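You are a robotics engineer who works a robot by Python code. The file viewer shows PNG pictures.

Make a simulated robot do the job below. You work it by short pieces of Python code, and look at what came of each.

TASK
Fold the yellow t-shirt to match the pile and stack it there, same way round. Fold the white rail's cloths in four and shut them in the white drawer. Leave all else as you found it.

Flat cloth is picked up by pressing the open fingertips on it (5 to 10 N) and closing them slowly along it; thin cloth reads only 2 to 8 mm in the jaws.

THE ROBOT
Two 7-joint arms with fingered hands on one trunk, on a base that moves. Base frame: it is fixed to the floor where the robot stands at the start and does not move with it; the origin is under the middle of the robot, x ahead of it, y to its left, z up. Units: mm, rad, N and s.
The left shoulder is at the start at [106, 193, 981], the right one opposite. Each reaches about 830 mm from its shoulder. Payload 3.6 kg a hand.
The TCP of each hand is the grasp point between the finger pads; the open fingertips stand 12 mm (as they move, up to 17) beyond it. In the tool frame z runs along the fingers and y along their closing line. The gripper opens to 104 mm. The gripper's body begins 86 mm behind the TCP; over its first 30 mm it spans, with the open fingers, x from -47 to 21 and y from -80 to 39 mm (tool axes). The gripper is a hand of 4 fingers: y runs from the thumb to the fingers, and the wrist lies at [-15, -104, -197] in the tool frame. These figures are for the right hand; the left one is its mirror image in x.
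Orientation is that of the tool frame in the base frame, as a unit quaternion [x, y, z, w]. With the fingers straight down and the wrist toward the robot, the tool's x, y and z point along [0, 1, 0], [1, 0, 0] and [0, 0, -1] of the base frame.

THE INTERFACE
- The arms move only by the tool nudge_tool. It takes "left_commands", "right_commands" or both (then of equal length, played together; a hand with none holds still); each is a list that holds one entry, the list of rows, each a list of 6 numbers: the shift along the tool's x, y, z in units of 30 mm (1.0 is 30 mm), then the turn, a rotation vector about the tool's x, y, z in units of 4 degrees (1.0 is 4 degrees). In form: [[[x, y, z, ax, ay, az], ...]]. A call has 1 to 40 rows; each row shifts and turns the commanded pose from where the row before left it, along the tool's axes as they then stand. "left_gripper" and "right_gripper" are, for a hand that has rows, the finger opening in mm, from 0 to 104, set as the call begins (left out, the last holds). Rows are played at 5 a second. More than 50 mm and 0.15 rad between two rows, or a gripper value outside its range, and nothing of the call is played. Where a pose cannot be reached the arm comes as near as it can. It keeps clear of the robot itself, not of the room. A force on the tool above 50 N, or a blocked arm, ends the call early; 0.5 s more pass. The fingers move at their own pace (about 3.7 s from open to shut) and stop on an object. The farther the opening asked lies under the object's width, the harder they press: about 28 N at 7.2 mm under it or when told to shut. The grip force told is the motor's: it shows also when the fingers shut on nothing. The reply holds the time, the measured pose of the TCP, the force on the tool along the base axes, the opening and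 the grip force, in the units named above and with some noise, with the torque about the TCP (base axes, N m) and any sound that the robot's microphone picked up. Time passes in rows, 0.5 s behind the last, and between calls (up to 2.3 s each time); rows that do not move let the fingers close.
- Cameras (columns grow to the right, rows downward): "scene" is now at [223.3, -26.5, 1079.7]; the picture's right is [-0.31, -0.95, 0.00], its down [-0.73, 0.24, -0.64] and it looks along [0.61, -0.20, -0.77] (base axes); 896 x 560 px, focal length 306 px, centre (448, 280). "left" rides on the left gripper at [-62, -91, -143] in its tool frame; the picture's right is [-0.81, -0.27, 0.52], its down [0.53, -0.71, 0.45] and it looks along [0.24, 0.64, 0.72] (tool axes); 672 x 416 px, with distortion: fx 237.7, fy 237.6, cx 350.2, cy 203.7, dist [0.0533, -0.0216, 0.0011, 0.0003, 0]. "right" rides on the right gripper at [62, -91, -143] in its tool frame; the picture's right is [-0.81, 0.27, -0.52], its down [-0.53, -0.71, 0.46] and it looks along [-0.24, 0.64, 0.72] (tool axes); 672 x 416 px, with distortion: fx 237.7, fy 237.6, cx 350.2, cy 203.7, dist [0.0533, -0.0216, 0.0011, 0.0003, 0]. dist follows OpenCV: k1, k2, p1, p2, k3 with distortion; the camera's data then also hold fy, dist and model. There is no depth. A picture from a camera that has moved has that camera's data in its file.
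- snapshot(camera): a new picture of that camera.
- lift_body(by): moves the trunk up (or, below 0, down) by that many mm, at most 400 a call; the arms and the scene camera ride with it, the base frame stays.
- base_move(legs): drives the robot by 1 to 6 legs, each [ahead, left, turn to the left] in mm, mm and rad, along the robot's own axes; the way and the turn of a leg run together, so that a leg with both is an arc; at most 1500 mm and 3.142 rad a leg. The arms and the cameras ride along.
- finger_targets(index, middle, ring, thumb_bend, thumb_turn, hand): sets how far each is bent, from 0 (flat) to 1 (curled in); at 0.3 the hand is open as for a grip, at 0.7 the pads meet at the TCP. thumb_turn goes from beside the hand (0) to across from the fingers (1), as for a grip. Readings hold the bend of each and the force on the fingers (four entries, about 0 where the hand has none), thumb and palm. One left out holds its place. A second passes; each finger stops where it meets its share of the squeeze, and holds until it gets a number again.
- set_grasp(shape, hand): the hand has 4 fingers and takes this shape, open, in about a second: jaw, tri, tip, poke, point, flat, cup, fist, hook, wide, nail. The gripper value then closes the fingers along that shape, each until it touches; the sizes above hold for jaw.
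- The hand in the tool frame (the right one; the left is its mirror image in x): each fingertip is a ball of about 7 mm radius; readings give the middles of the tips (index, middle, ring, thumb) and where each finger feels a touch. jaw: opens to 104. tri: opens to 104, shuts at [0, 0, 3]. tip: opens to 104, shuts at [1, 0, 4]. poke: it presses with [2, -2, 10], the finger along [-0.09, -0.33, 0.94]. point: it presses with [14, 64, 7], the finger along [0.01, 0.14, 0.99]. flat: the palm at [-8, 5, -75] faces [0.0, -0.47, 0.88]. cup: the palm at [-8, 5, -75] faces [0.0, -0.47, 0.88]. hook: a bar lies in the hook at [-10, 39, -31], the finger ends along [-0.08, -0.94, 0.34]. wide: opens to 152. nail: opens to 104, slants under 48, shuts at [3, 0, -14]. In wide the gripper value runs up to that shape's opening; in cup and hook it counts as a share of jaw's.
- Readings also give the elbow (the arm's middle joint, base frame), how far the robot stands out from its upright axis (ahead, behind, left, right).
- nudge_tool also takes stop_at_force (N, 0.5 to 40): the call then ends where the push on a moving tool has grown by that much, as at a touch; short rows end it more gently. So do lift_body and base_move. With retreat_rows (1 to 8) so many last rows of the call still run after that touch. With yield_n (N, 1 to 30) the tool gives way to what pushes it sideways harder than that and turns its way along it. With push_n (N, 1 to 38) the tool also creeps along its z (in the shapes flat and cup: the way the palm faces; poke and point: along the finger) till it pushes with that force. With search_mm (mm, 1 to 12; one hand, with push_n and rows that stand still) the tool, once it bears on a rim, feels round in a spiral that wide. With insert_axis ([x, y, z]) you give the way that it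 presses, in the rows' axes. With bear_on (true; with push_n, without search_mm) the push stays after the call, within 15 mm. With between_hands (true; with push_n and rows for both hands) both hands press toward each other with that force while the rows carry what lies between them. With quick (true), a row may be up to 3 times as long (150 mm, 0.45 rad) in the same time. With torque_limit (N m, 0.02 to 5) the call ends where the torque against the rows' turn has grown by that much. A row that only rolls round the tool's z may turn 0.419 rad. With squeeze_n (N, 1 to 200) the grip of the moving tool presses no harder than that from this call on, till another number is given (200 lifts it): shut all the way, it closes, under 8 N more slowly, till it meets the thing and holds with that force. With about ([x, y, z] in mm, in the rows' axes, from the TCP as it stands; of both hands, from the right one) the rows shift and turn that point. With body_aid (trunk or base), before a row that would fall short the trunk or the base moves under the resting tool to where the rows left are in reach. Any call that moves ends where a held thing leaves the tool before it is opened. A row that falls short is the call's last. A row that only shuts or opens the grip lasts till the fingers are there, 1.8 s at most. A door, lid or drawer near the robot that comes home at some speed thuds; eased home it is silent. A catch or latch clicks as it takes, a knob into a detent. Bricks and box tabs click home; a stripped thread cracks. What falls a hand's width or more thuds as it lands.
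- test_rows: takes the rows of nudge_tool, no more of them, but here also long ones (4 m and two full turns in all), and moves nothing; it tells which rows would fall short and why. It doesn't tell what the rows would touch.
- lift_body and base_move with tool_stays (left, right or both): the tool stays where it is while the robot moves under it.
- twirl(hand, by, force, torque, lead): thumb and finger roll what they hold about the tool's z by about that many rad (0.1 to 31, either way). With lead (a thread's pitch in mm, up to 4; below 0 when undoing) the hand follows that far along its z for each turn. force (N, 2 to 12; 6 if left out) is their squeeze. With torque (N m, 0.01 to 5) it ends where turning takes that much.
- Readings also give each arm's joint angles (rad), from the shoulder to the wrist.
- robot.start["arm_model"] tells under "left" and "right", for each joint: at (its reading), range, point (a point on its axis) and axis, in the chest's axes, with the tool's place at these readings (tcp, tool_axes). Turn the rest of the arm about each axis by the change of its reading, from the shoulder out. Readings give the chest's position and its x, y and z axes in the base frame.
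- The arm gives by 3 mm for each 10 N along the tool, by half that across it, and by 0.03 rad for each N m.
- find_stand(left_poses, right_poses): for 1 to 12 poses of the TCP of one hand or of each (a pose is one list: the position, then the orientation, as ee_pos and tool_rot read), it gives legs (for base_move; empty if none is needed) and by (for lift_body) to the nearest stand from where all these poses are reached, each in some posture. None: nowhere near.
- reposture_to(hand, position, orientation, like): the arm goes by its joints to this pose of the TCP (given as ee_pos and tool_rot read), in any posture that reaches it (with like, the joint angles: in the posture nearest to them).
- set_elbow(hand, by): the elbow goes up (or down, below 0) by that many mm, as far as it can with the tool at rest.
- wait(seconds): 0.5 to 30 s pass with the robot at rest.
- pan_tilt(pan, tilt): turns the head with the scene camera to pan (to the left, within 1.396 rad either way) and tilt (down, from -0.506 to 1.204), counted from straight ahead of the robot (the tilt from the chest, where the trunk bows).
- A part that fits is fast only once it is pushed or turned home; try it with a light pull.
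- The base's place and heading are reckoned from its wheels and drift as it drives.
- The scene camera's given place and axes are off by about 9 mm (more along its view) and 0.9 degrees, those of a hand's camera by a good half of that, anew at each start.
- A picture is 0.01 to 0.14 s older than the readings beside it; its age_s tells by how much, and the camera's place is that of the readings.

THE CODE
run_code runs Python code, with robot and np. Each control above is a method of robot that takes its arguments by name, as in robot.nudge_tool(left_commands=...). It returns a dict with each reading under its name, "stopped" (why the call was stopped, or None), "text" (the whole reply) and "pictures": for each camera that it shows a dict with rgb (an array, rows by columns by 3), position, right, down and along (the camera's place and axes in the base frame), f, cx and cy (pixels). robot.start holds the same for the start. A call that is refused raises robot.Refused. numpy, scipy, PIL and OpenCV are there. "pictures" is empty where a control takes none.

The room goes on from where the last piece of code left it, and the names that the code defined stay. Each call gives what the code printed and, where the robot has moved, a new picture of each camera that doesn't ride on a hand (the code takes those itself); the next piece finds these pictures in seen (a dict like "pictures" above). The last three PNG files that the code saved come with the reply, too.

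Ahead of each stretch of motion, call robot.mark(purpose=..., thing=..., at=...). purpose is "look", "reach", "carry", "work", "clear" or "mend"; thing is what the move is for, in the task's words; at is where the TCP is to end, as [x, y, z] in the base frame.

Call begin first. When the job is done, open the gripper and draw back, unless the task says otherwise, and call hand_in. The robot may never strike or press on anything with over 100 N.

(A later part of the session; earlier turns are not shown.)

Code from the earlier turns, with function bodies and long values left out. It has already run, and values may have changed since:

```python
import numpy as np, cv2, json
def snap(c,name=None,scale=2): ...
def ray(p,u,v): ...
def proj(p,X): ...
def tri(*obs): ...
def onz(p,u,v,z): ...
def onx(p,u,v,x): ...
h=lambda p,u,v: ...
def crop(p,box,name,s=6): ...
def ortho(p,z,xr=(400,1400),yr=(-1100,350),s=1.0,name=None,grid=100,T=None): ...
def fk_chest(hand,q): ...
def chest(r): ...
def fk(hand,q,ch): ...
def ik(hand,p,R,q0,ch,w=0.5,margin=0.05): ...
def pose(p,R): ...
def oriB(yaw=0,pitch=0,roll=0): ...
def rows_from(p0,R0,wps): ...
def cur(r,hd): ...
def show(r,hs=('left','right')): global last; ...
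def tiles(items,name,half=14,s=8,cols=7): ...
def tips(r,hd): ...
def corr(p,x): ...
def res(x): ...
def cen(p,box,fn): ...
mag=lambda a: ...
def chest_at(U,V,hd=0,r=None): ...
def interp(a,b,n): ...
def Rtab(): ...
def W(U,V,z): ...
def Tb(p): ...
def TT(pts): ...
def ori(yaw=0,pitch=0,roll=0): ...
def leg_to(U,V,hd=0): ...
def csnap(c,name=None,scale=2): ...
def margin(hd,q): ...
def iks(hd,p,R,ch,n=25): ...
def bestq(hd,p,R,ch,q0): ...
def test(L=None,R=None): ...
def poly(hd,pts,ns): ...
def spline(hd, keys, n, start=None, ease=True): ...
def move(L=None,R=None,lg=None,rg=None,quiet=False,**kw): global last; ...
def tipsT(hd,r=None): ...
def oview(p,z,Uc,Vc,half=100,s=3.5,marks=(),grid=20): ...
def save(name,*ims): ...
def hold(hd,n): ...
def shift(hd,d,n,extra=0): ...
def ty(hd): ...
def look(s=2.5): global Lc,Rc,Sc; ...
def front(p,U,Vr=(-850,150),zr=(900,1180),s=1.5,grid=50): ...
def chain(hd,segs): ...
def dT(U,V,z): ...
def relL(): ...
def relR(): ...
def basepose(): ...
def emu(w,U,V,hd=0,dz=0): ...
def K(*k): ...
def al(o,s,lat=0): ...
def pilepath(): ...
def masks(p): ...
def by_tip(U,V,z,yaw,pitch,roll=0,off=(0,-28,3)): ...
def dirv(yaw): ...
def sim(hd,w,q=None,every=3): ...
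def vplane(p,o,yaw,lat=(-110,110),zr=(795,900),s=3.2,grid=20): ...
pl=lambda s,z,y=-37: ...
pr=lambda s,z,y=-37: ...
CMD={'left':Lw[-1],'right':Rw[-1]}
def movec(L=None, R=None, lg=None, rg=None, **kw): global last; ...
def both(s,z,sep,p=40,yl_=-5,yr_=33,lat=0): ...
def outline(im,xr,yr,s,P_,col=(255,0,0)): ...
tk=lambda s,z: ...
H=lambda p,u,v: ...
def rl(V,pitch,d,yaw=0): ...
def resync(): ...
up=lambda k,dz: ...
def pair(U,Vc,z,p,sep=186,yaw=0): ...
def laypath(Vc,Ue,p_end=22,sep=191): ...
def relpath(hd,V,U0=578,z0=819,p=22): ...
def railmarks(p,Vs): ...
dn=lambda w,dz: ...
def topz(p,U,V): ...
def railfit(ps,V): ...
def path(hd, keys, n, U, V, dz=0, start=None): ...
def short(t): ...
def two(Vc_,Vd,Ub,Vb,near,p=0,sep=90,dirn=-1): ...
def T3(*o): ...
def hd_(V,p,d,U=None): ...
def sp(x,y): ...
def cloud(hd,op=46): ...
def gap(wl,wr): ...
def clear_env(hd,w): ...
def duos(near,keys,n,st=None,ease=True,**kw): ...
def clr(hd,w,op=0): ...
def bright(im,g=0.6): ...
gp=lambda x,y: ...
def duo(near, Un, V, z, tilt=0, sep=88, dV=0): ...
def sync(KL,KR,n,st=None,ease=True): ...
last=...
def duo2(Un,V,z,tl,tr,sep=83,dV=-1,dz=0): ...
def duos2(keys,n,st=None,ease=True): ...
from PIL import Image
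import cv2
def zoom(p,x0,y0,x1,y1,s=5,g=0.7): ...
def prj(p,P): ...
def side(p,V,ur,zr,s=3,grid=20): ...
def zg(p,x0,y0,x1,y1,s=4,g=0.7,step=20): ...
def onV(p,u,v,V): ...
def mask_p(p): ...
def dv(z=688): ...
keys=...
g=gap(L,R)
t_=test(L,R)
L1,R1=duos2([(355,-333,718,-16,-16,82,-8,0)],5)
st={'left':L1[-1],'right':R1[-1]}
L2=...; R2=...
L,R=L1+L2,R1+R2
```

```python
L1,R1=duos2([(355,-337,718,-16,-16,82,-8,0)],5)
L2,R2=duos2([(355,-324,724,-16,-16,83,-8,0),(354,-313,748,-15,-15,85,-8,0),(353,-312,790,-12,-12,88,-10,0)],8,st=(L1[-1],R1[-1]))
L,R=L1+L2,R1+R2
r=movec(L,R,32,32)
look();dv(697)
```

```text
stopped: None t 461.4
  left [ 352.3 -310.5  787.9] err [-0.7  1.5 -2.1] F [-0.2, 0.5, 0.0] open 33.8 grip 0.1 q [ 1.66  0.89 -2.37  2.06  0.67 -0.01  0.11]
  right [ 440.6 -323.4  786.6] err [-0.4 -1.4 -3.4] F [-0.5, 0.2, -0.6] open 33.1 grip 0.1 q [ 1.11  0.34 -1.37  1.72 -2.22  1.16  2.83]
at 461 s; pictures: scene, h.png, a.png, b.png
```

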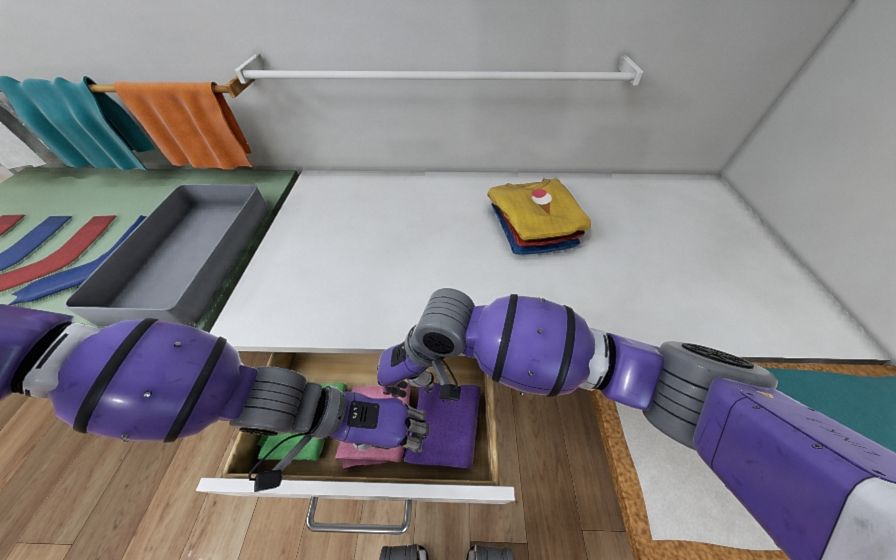

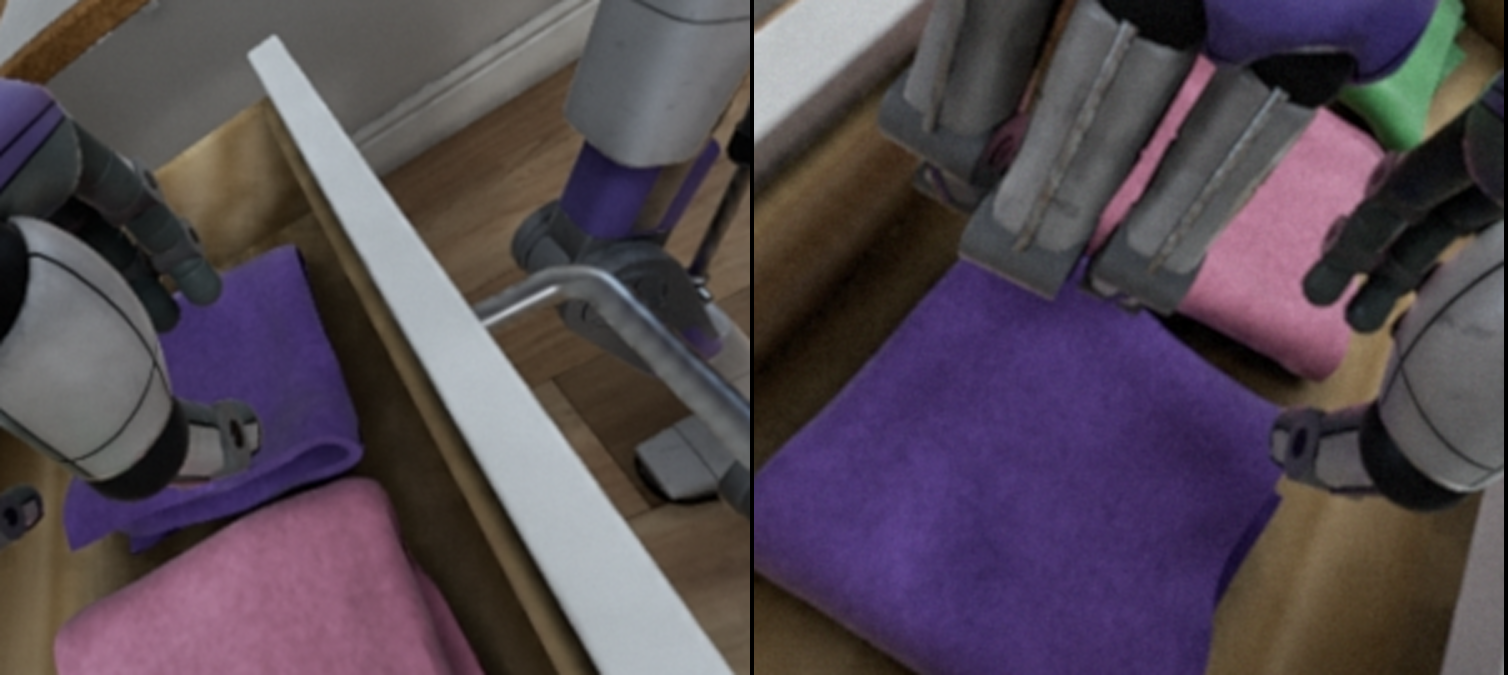

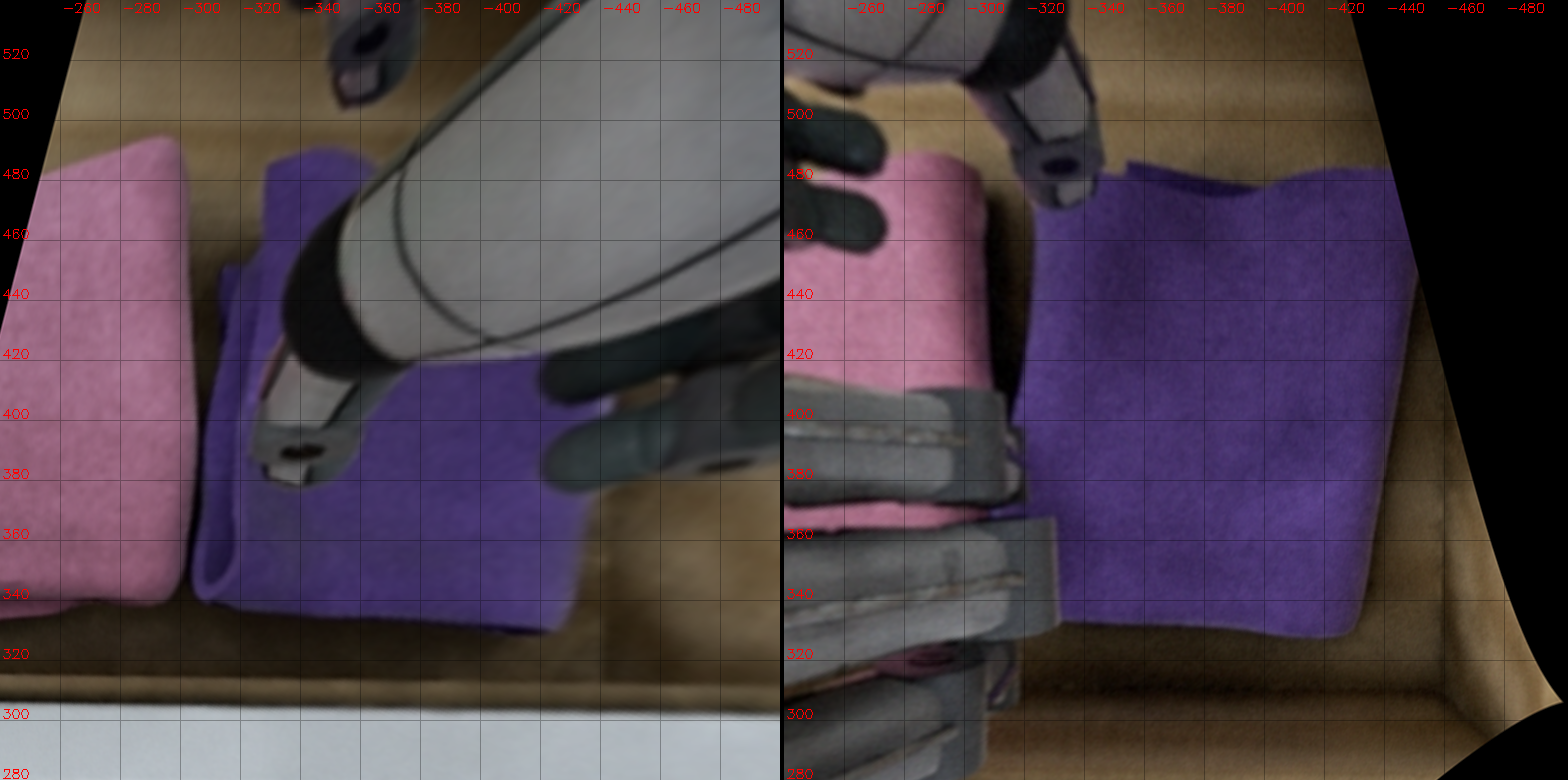

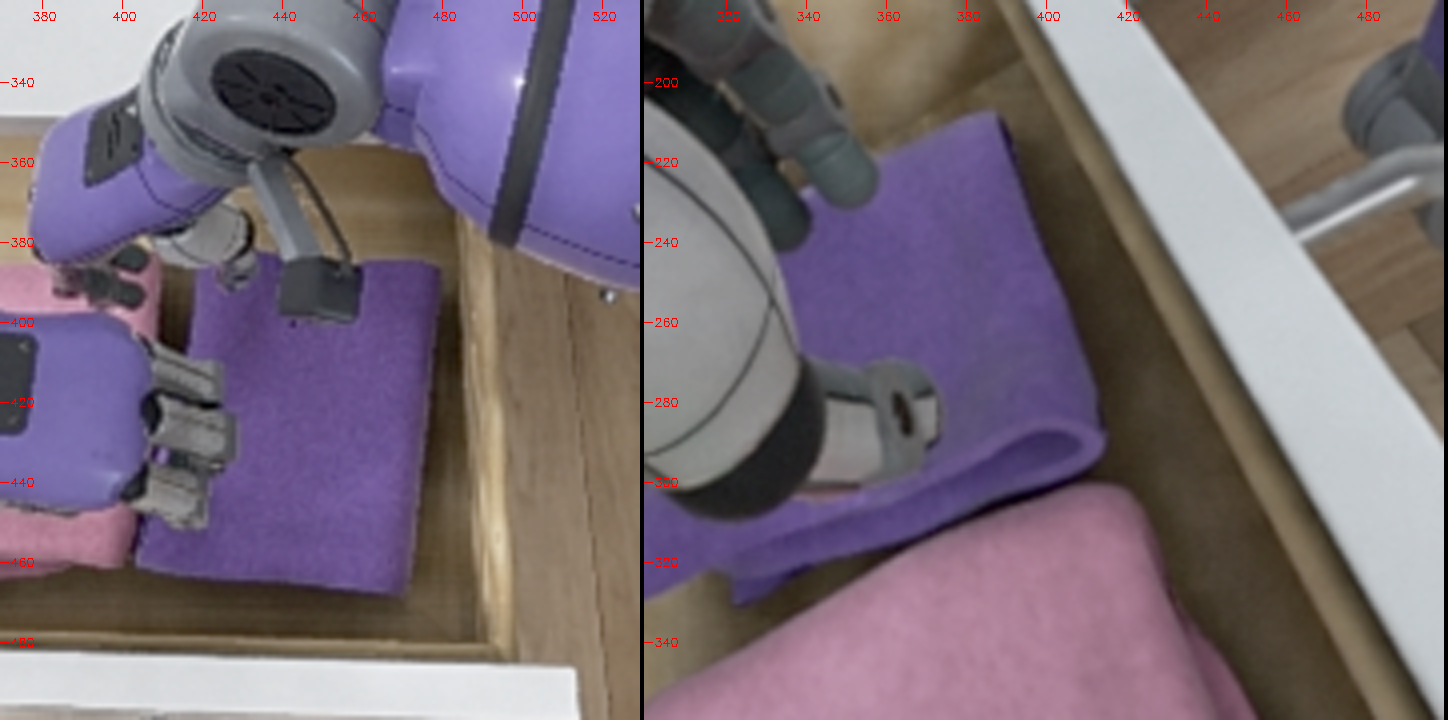

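```python
Image.fromarray(Lc['rgb']).resize((1344,832),Image.BICUBIC).save('l.png')
save('a',oview(Sc,712,250,-245,half=130,s=3),oview(Lc,712,250,-245,half=130,s=3))
print([np.round(Tb(CMD[h_][0]),1) for h_ in ('left','right')])
KL=[(330,-270,850,-55,8),(245,-175,795,-22,17),(240,-208,738,-4,27),(245,-208,704,0,30)]
print(hd_(-208,30,0,241) if True else None)
```

```text
[array([ 353., -312.,  790.]), array([ 441., -322.,  790.])]
(np.float64(241.0), -208, np.float64(712.0), 0, 30)
at 461 s; pictures: l.png, a.png
```

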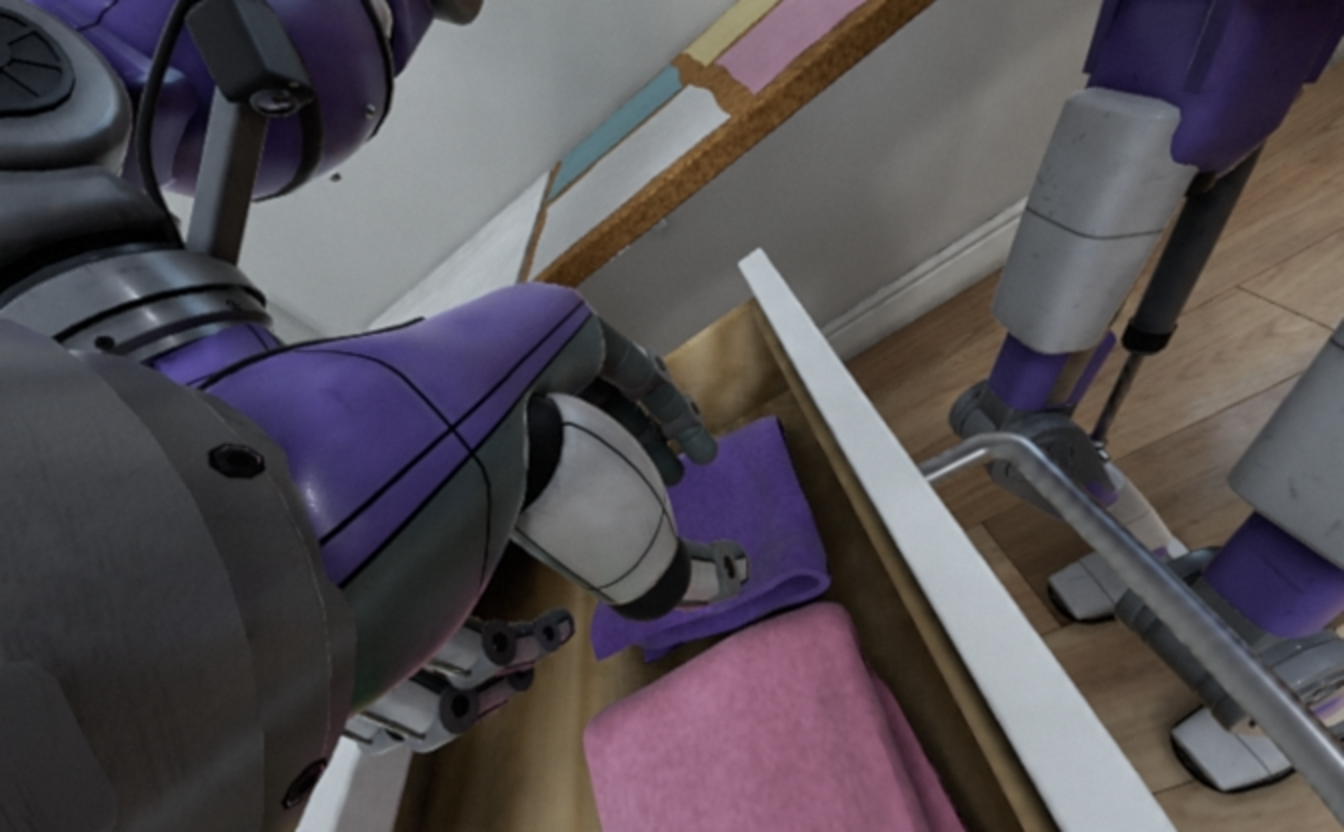

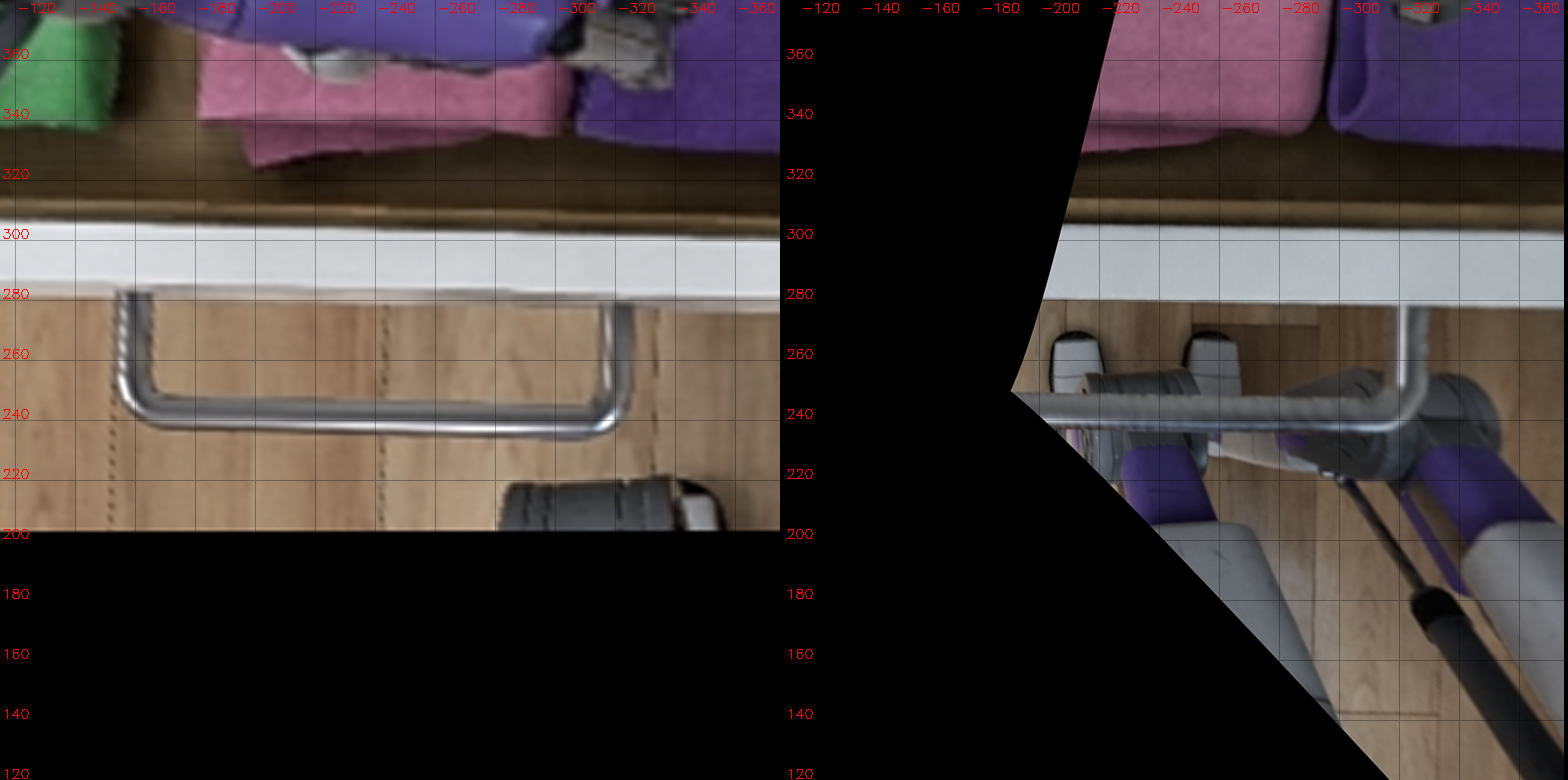

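```python
KL=[(340,-285,830,-78,12),(300,-225,840,-48,12),(245,-180,795,-20,19),(236,-206,740,-3,28)]
KR=[(455,-360,850,90,-6),(450,-440,880,80,2),(425,-495,885,68,6),(400,-525,885,60,8)]
L,R=sync(KL,KR,18)
print([np.round(Tb(x[0]),0).tolist() for x in L])
print(gap(L,R),clr('left',L,32),clr('right',R,32))
Lx=spline('left',[(246,-208,704,0,30)],4,start=L[-1])+spline('left',[(486,-211,704,0,30)],12,start=(W(246,-208,704),ori(0,30)))
print(test(L,R))
print(test(L+Lx,R+[R[-1]]*len(Lx)))
print(gap(Lx,[R[-1]]*len(Lx)))
```

```text
[[351.0, -308.0, 800.0], [348.0, -302.0, 811.0], [345.0, -294.0, 822.0], [340.0, -286.0, 830.0], [335.0, -276.0, 833.0], [328.0, -263.0, 836.0], [319.0, -250.0, 838.0], [309.0, -236.0, 840.0], [299.0, -224.0, 840.0], [285.0, -210.0, 836.0], [269.0, -197.0, 826.0], [255.0, -186.0, 813.0], [247.0, -181.0, 800.0], [244.0, -181.0, 788.0], [241.0, -185.0, 775.0], [239.0, -192.0, 762.0], [237.0, -199.0, 750.0], [236.0, -206.0, 740.0]]
[17, 25, 31, 36, 44, 70, 105, 141, 171, 198, 227, 253, 273, 284, 291, 296, 298, 299] {'panel': 0, 'table': 108, 'wl': 135, 'wr': 128, 'floor': 71, 'side': 283} {'panel': 123, 'table': 17, 'wl': 272, 'wr': 110, 'floor': 107, 'side': 90}
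every row is in reach
every row is in reach
[300, 302, 303, 305, 298, 291, 283, 274, 267, 262, 253, 245, 234, 225, 219, 215]
at 461 s; pictures: scene
```

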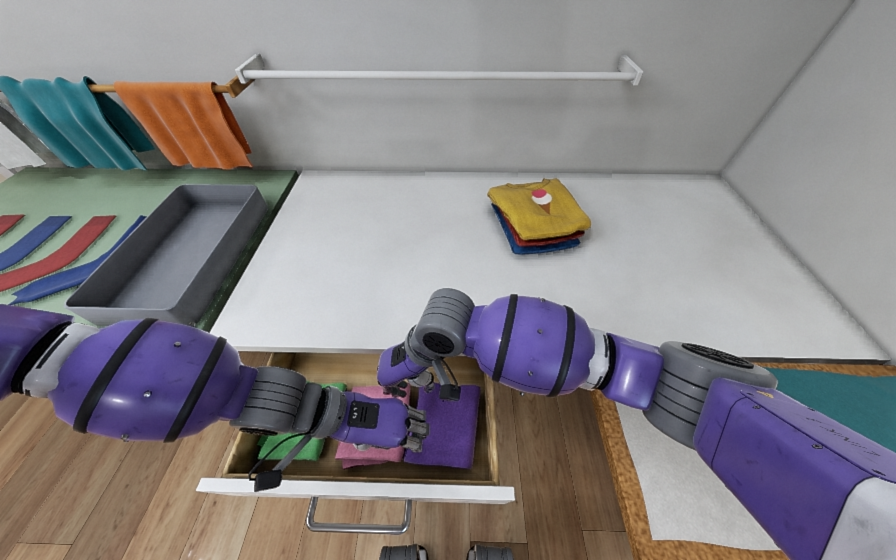

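```python
print([clr('left',[w],32)['panel'] for w in L])
KL=[(340,-285,830,-78,12),(296,-225,842,-48,13),(238,-182,800,-20,21),(226,-206,739,-2,30)]
L,R=sync(KL,KR,18)
print([clr('left',[w],32)['panel'] for w in L])
Lx=spline('left',[(246,-208,704,0,30)],4,start=L[-1])
print([clr('left',[w],30)['panel'] for w in Lx])
print(test(L+Lx,R+[R[-1]]*len(Lx)))
print(globals().get('BOX'))
```

```text
[34, 37, 43, 47, 48, 51, 53, 54, 55, 49, 39, 32, 24, 15, 6, 0, 0, 3]
[34, 37, 43, 47, 49, 52, 54, 56, 56, 51, 42, 37, 30, 22, 13, 6, 10, 13]
[11, 5, 0, 0]
every row is in reach
{'panel': ((273, -496, 665), (305, 8, 768)), 'table': ((505, -1200, 770), (1130, 102, 799)), 'wl': ((300, -18, 670), (700, -6, 751)), 'wr': ((295, -476, 670), (700, -461, 751)), 'floor': ((300, -471, 660), (700, -6, 680)), 'side': ((-300, -1200, 700), (505, -630, 805))}
at 461 s; pictures: scene
```

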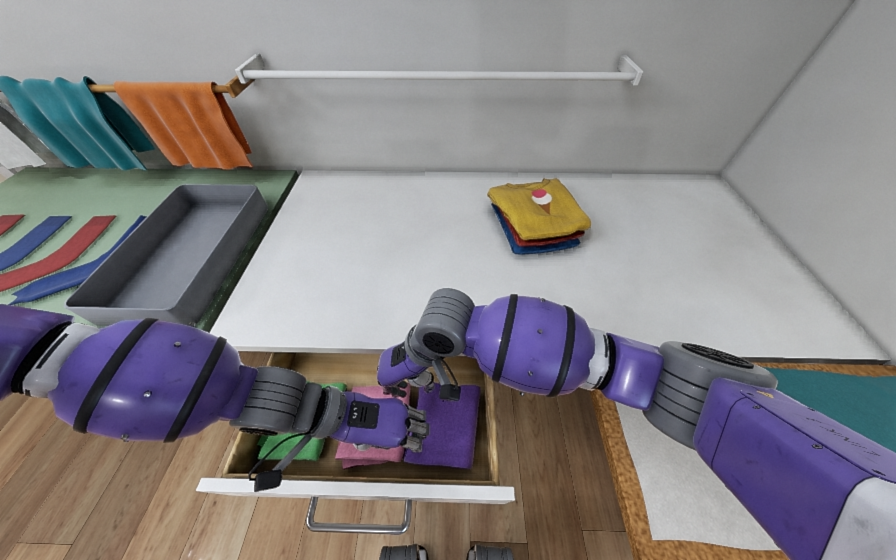

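```python
robot.mark(purpose="reach",thing="white drawer",at=W(245,-208,704).tolist())
r=movec(L,R,28,40)
look()
Image.fromarray(Lc['rgb']).resize((1344,832),Image.BICUBIC).save('l.png')
save('a',bright(oview(Sc,695,400,-240,half=250,s=2.6,grid=50)))
```

```text
stopped: None t 465.5
  left [ 225.2 -204.7  738.6] err [-0.8  1.3 -0.4] F [-0.3, 0.5, -0.1] open 25.5 grip 0.1 q [ 0.01  0.91 -1.48  1.89 -1.52 -1.44  2.15]
  right [ 400.  -526.6  882. ] err [ 0.  -1.6 -3. ] F [-0.3, -0.3, -0.2] open 39.8 grip 0.2 q [ 0.37  1.24 -0.64  2.38 -2.16  0.64  3.01]
at 465 s; pictures: scene, h.png, l.png, a.png
```

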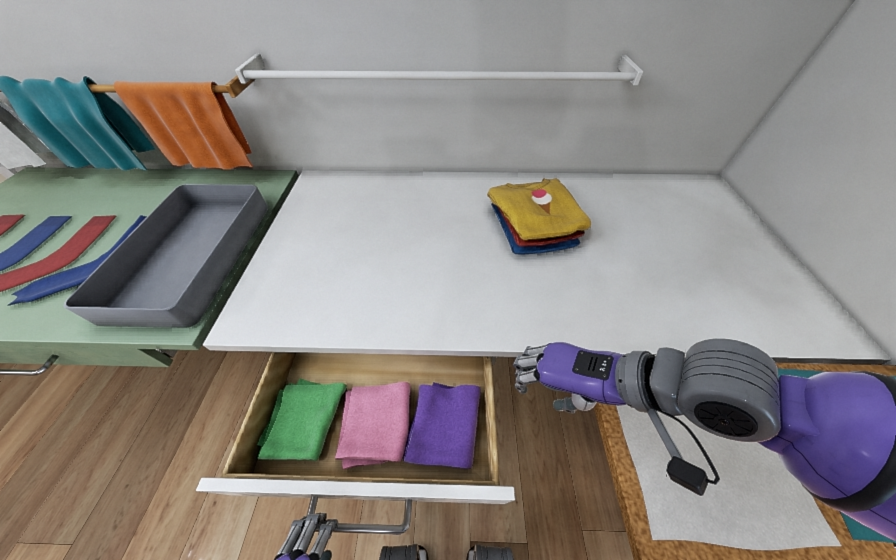

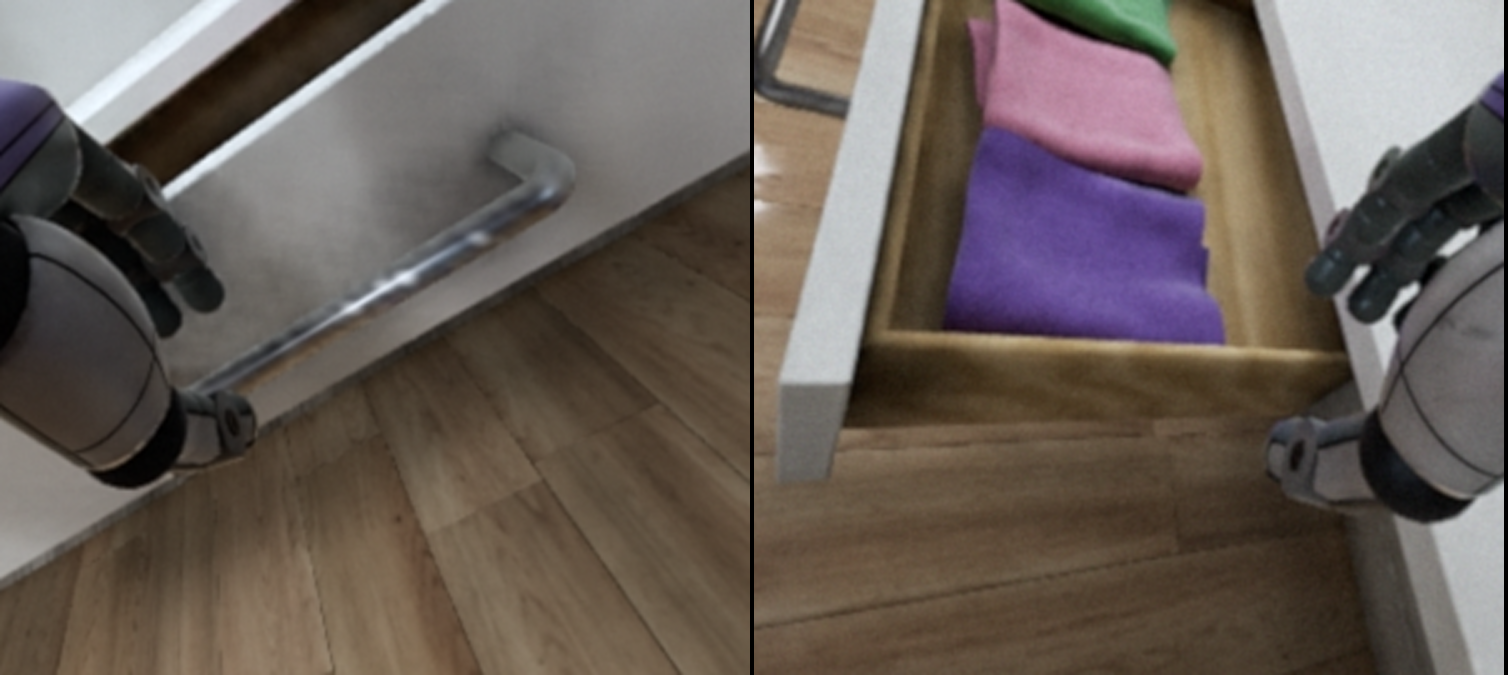

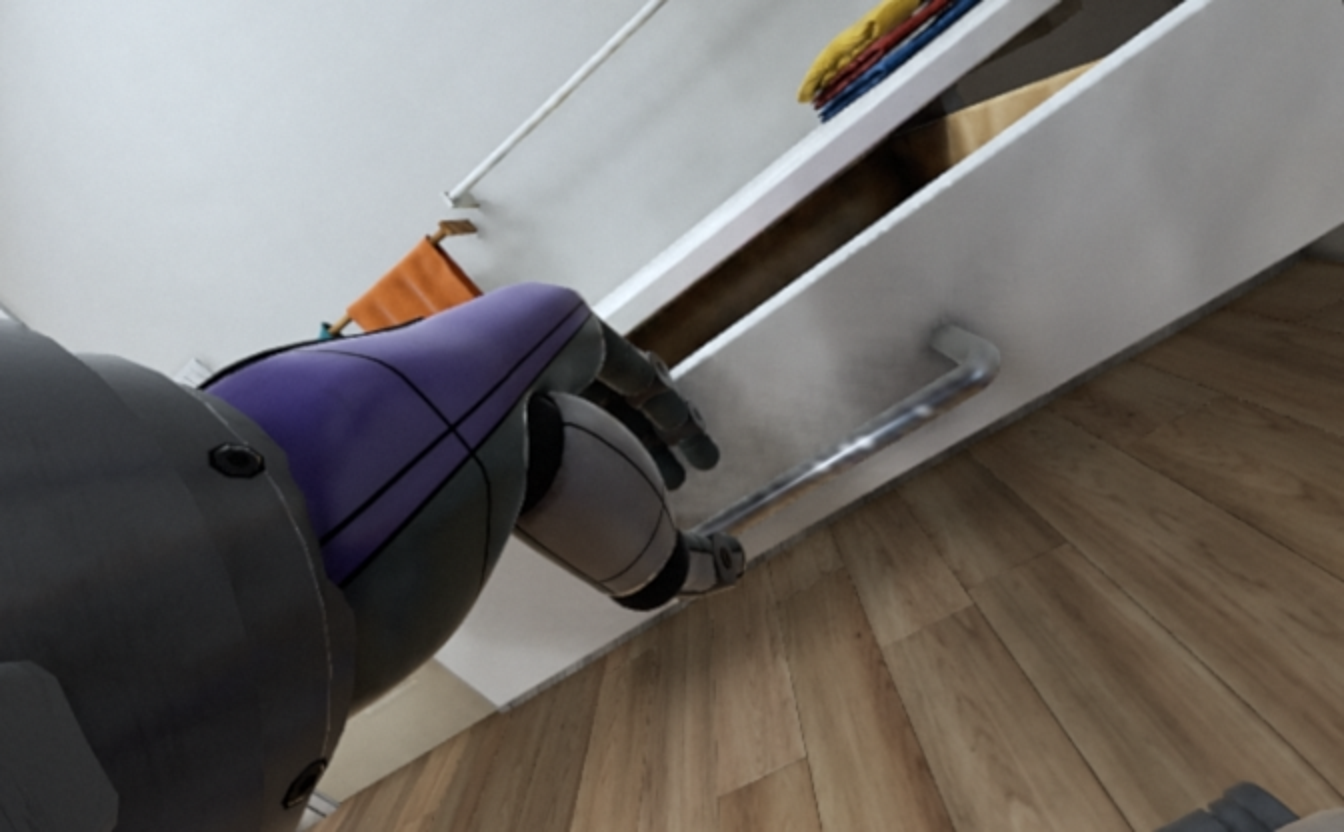

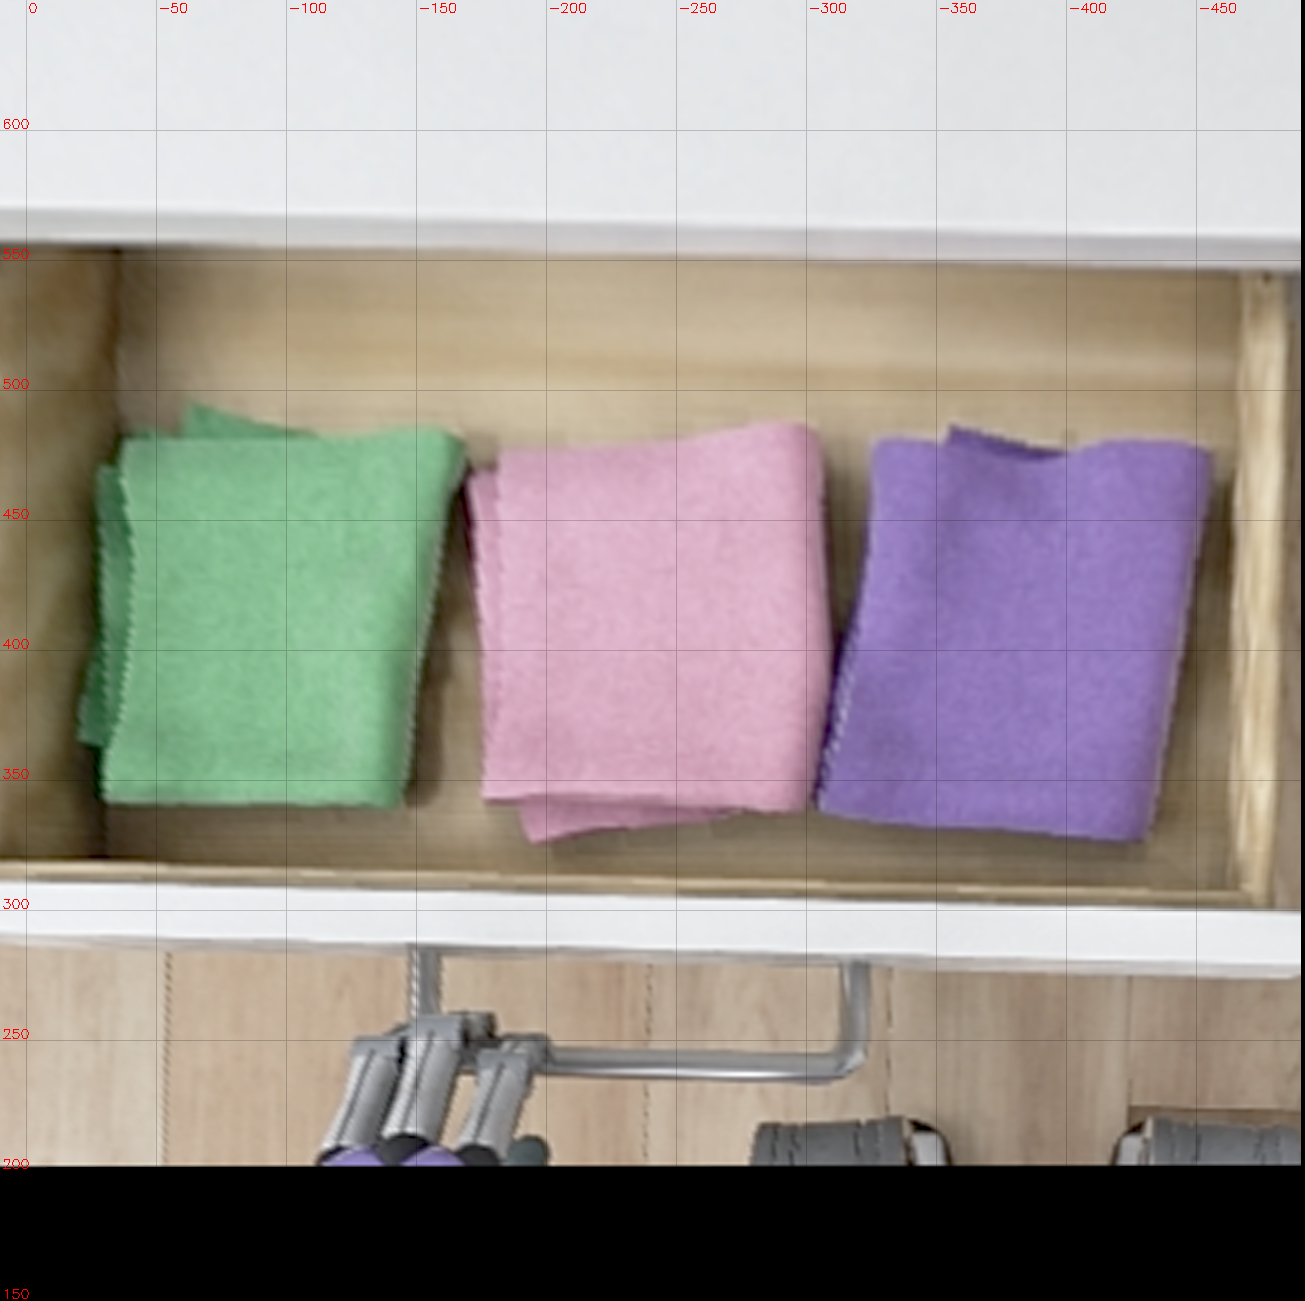

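```python
im=cv2.resize(Lc['rgb'],None,fx=2,fy=2,interpolation=cv2.INTER_CUBIC).copy()
for V in range(-320,-159,20):
    u,v=prj(Lc,W(242.5,V,712)[None]);cv2.circle(im,(int(2*u[0]+.5),int(2*v[0]+.5)),2,(255,0,0),-1)
for U in (255,265,275):
    u,v=prj(Lc,W(U,-323,712)[None]);cv2.circle(im,(int(2*u[0]+.5),int(2*v[0]+.5)),2,(255,0,0),-1)
save('a',im[250:650,550:1100])
Lx=spline('left',[(245,-213,704,0,30)],4)
Lp=spline('left',[(486,-216,704,0,30)],14,start=Lx[-1])
print(test(Lx+Lp,None))
```

```text
every row is in reach
at 465 s; pictures: scene, a.png
```

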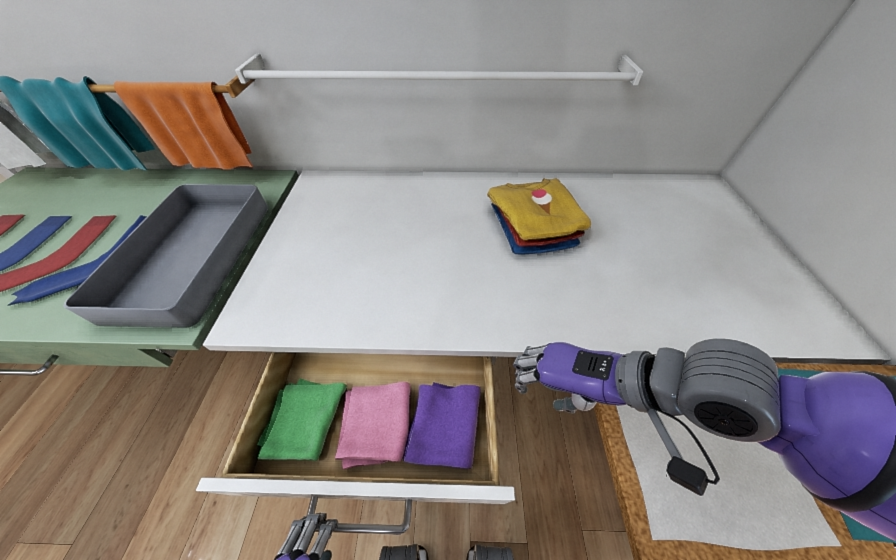

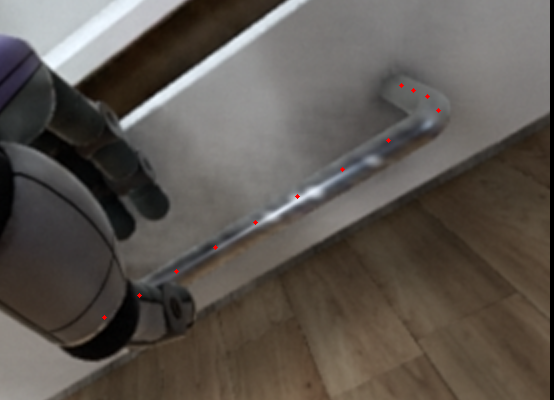

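```python
r=movec(Lx,None,28)
f0=np.array(last['left_contact_force'])
if r['stopped'] is None and np.linalg.norm(f0)<10:
    r=movec([CMD['left']]*6,None,0)
look()
```

```text
stopped: None t 466.6
  left [ 244.2 -211.   703.2] err [-0.8  2.  -0.8] F [-0.3, 0.4, -0.1] open 25.5 grip 0.0 q [ 0.05  0.82 -1.44  1.76 -1.46 -1.4   2.18]
stopped: None t 469.1
  left [ 244.6 -211.1  701.7] err [-0.4  1.9 -2.3] F [1.0, -0.8, -3.4] open 0.0 grip 28.2 q [ 0.05  0.82 -1.44  1.75 -1.46 -1.39  2.18]
at 469 s; pictures: scene, h.png
```

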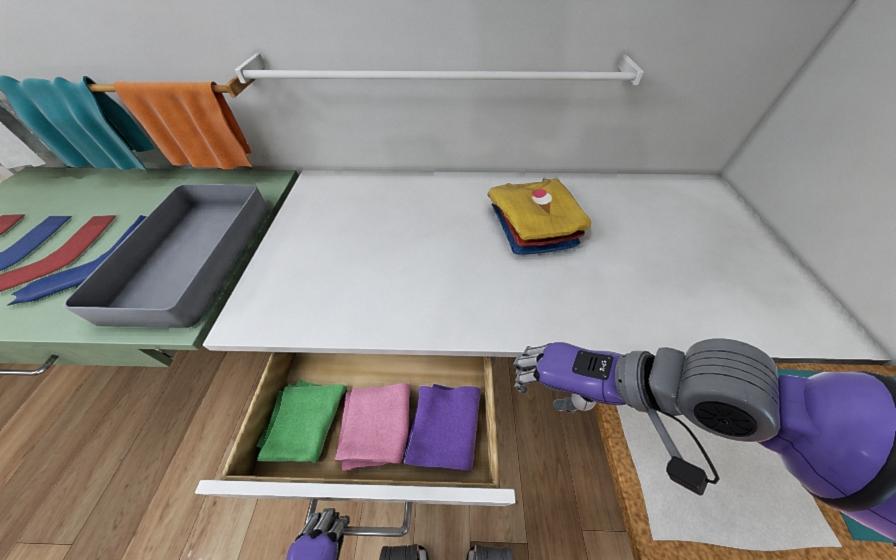

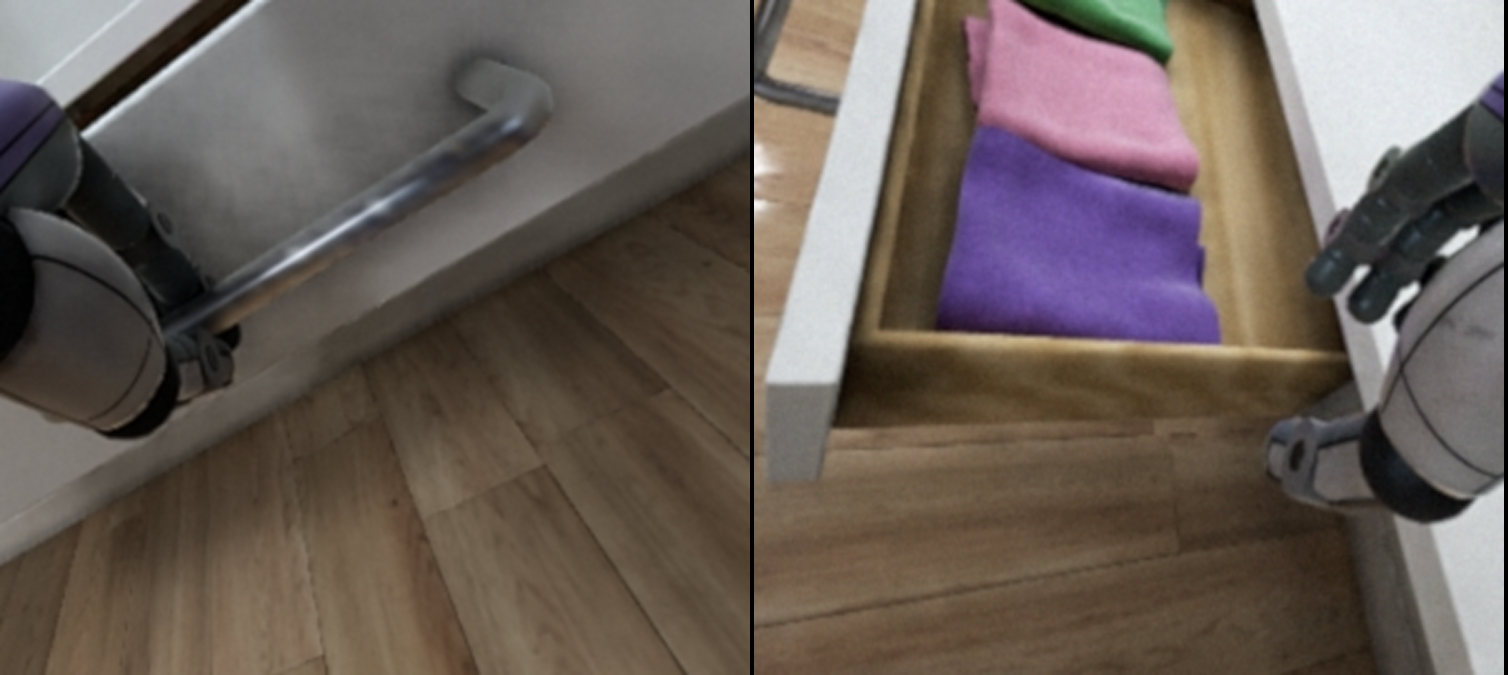

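```python
robot.mark(purpose="work",thing="white drawer",at=W(486,-216,703).tolist())
Lp=spline('left',[(472,-216,703,0,30)],18)
r=movec(Lp,None,yield_n=8)
print(r['text'][:400])
if r['stopped'] is None:
    d=W(24,-0.3,0)-W(0,0,0)
    r=move(shift('left',d,8),None,stop_at_force=8)
    print(r['text'][:600])
look()
```

```text
stopped: None t 473.2
  left [ 468.5 -215.   700.1] err [-3.5  1.  -2.9] F [-2.2, -4.3, 0.1] open 0.0 grip 28.0 q [ 0.4   0.75 -1.2   1.7  -1.08 -0.98  1.96]
time: 473.2
left_ee_pos: [497.6, -134.7, 700.1]
left_tool_rot: [0.628, 0.736, 0.196, 0.16]
left_contact_force: [-2.2, -4.3, 0.1]
left_wrist_torque: [0.01, -0.09, -0.04]
left_opening: 0.0
left_grasp_force: 28.0
left_shape: jaw
left_bend: [0.71, 0.72, 0.72, 0.72, 1.0]
left_finger forces: [6.6, 0.0, 2.4, 0.1, 28.0, 0.0]
left_fingertips: [[-6.3, 4.1, 4.3], [10.0, 0.3, 0.6], [27.1, 1.7, 0.5], [0.1, -2.
stopped: stopped in row 4 (left hand): the force on the tool changed by as much as was asked; the commanded pose now lies on the row's line, as far along as the tool got t 474.4
  left [ 485.5 -215.1  699.7] err [-7.   0.2 -0.4] rot err 0.2 F [16.0, -0.9, -2.6] open 0.0 grip 28.4 ff [14.0, 0.1, 4.5, 0.0, 23.6, 0.0] q [ 0.42  0.74 -1.18  1.67 -1.06 -0.95  1.96]
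  >> left joints allow a turn about the tool's z of: [2.094, -2.967]
  >> stopped in row 4 (left hand): the force on the tool changed by as much as was asked; the commanded pose now lies on the row's line, as far along as the tool got
time: 474.4
left_ee_pos: [514.3, -132.0, 699.7]
left_tool_rot: [0.627, 0.737, 0.197, 0.16]
left_contact_force: [16.0, -0.9, -2.6]
left_wrist_torque: [-0.07, 0.15, -0.13]
left_opening: 0.0
left_grasp_force: 28.4
left_shape: jaw
left_bend: [0.69, 0.72, 0.71, 0.75, 1.0]
left_finger forces: [14.0, 0.1, 4.5, 0.0, 23.6, 0.0]
left_fingertips: [[-6.1, 6.3, 3.8], [11.8, 1.3, 0.8], [27.1, 4.4, 1.0], [-1.0, -0.9, 0.7]]
left_touch: [[-7.7, 9.3, -13.4], -, [27.7, 8.6, -9.4], [-1.0, 0.4, -5.0]]
left_joint angles: [0.424, 0.737, -1.182, 1.67, -1.056, -0.953, 1.955]
left_elbow: [174.0, 27.0, 994.0]
right_ee_p
at 474 s; pictures: scene, h.png
```

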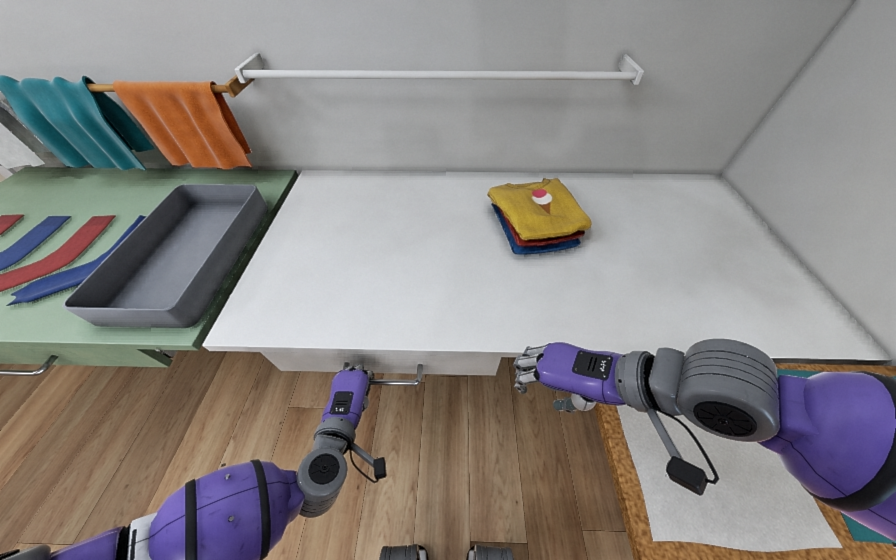

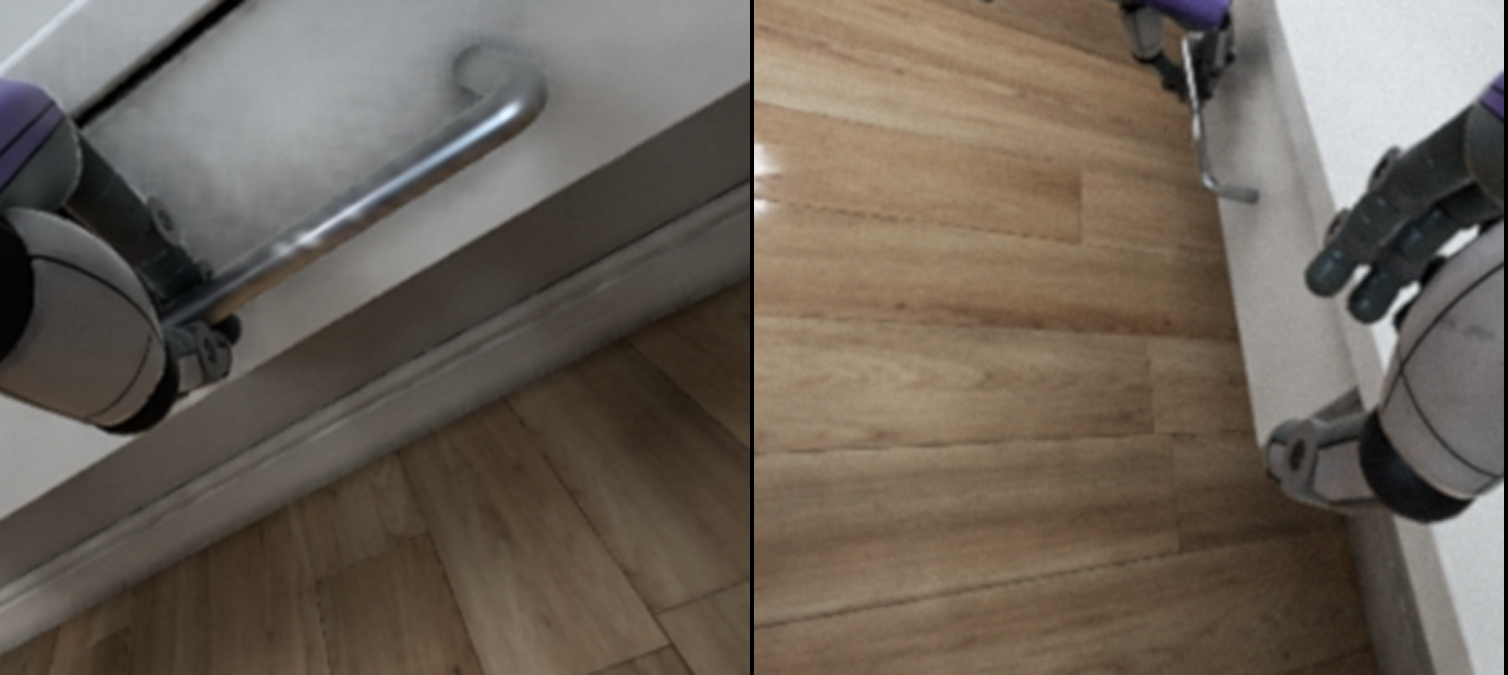

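```python
print(r['text'])
print(T3((Lc,480,125),(Sc,419,383)))
save('a',oview(Sc,712,480,-245,half=130,s=3),oview(Rc,712,480,-245,half=130,s=3))
```

```text
time: 474.4
left_ee_pos: [514.3, -132.0, 699.7]
left_tool_rot: [0.627, 0.737, 0.197, 0.16]
left_contact_force: [16.0, -0.9, -2.6]
left_wrist_torque: [-0.07, 0.15, -0.13]
left_opening: 0.0
left_grasp_force: 28.4
left_shape: jaw
left_bend: [0.69, 0.72, 0.71, 0.75, 1.0]
left_finger forces: [14.0, 0.1, 4.5, 0.0, 23.6, 0.0]
left_fingertips: [[-6.1, 6.3, 3.8], [11.8, 1.3, 0.8], [27.1, 4.4, 1.0], [-1.0, -0.9, 0.7]]
left_touch: [[-7.7, 9.3, -13.4], -, [27.7, 8.6, -9.4], [-1.0, 0.4, -5.0]]
left_joint angles: [0.424, 0.737, -1.182, 1.67, -1.056, -0.953, 1.955]
left_elbow: [174.0, 27.0, 994.0]
right_ee_pos: [482.9, -453.2, 881.0]
right_tool_rot: [0.177, 0.982, 0.066, 0.011]
right_contact_force: [-0.3, -0.1, -0.3]
right_wrist_torque: [0.03, -0.06, -0.04]
right_opening: 39.8
right_grasp_force: 0.0
right_shape: jaw
right_bend: [0.54, 0.55, 0.54, 0.56, 1.0]
right_finger forces: [0.0, 0.0, 0.0, 0.0, 0.1, 0.0]
right_fingertips: [[6.7, 27.1, 4.0], [-12.1, 26.6, 4.0], [-26.6, 28.4, -0.2], [-0.9, -27.9, 3.1]]
right_joint angles: [0.377, 1.243, -0.644, 2.377, -2.159, 0.641, 3.007]
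right_elbow: [311.0, -826.0, 1125.0]
left joints allow a turn about the tool's z of: [2.094, -2.967]
trunk travel left (down, up): [-468.0, 68.0]
robot x, y, heading: [158.7, -359.5, 0.163]
stands out: [410.0, 260.0, 460.0, 560.0]
chest position: [192.4, -357.2, 1248.7]
chest axes: [[0.9229, 0.1497, -0.3546], [-0.16, 0.9871, 0.0001], [0.3501, 0.0566, 0.935]]
head pan, tilt: [0.0, 0.902]
stopped in row 4 (left hand): the force on the tool changed by as much as was asked; the commanded pose now lies on the row's line, as far along as the tool got
(array([ 474.2, -327.7,  726.7]), [1.0, 1.0])
at 474 s; pictures: a.png
```

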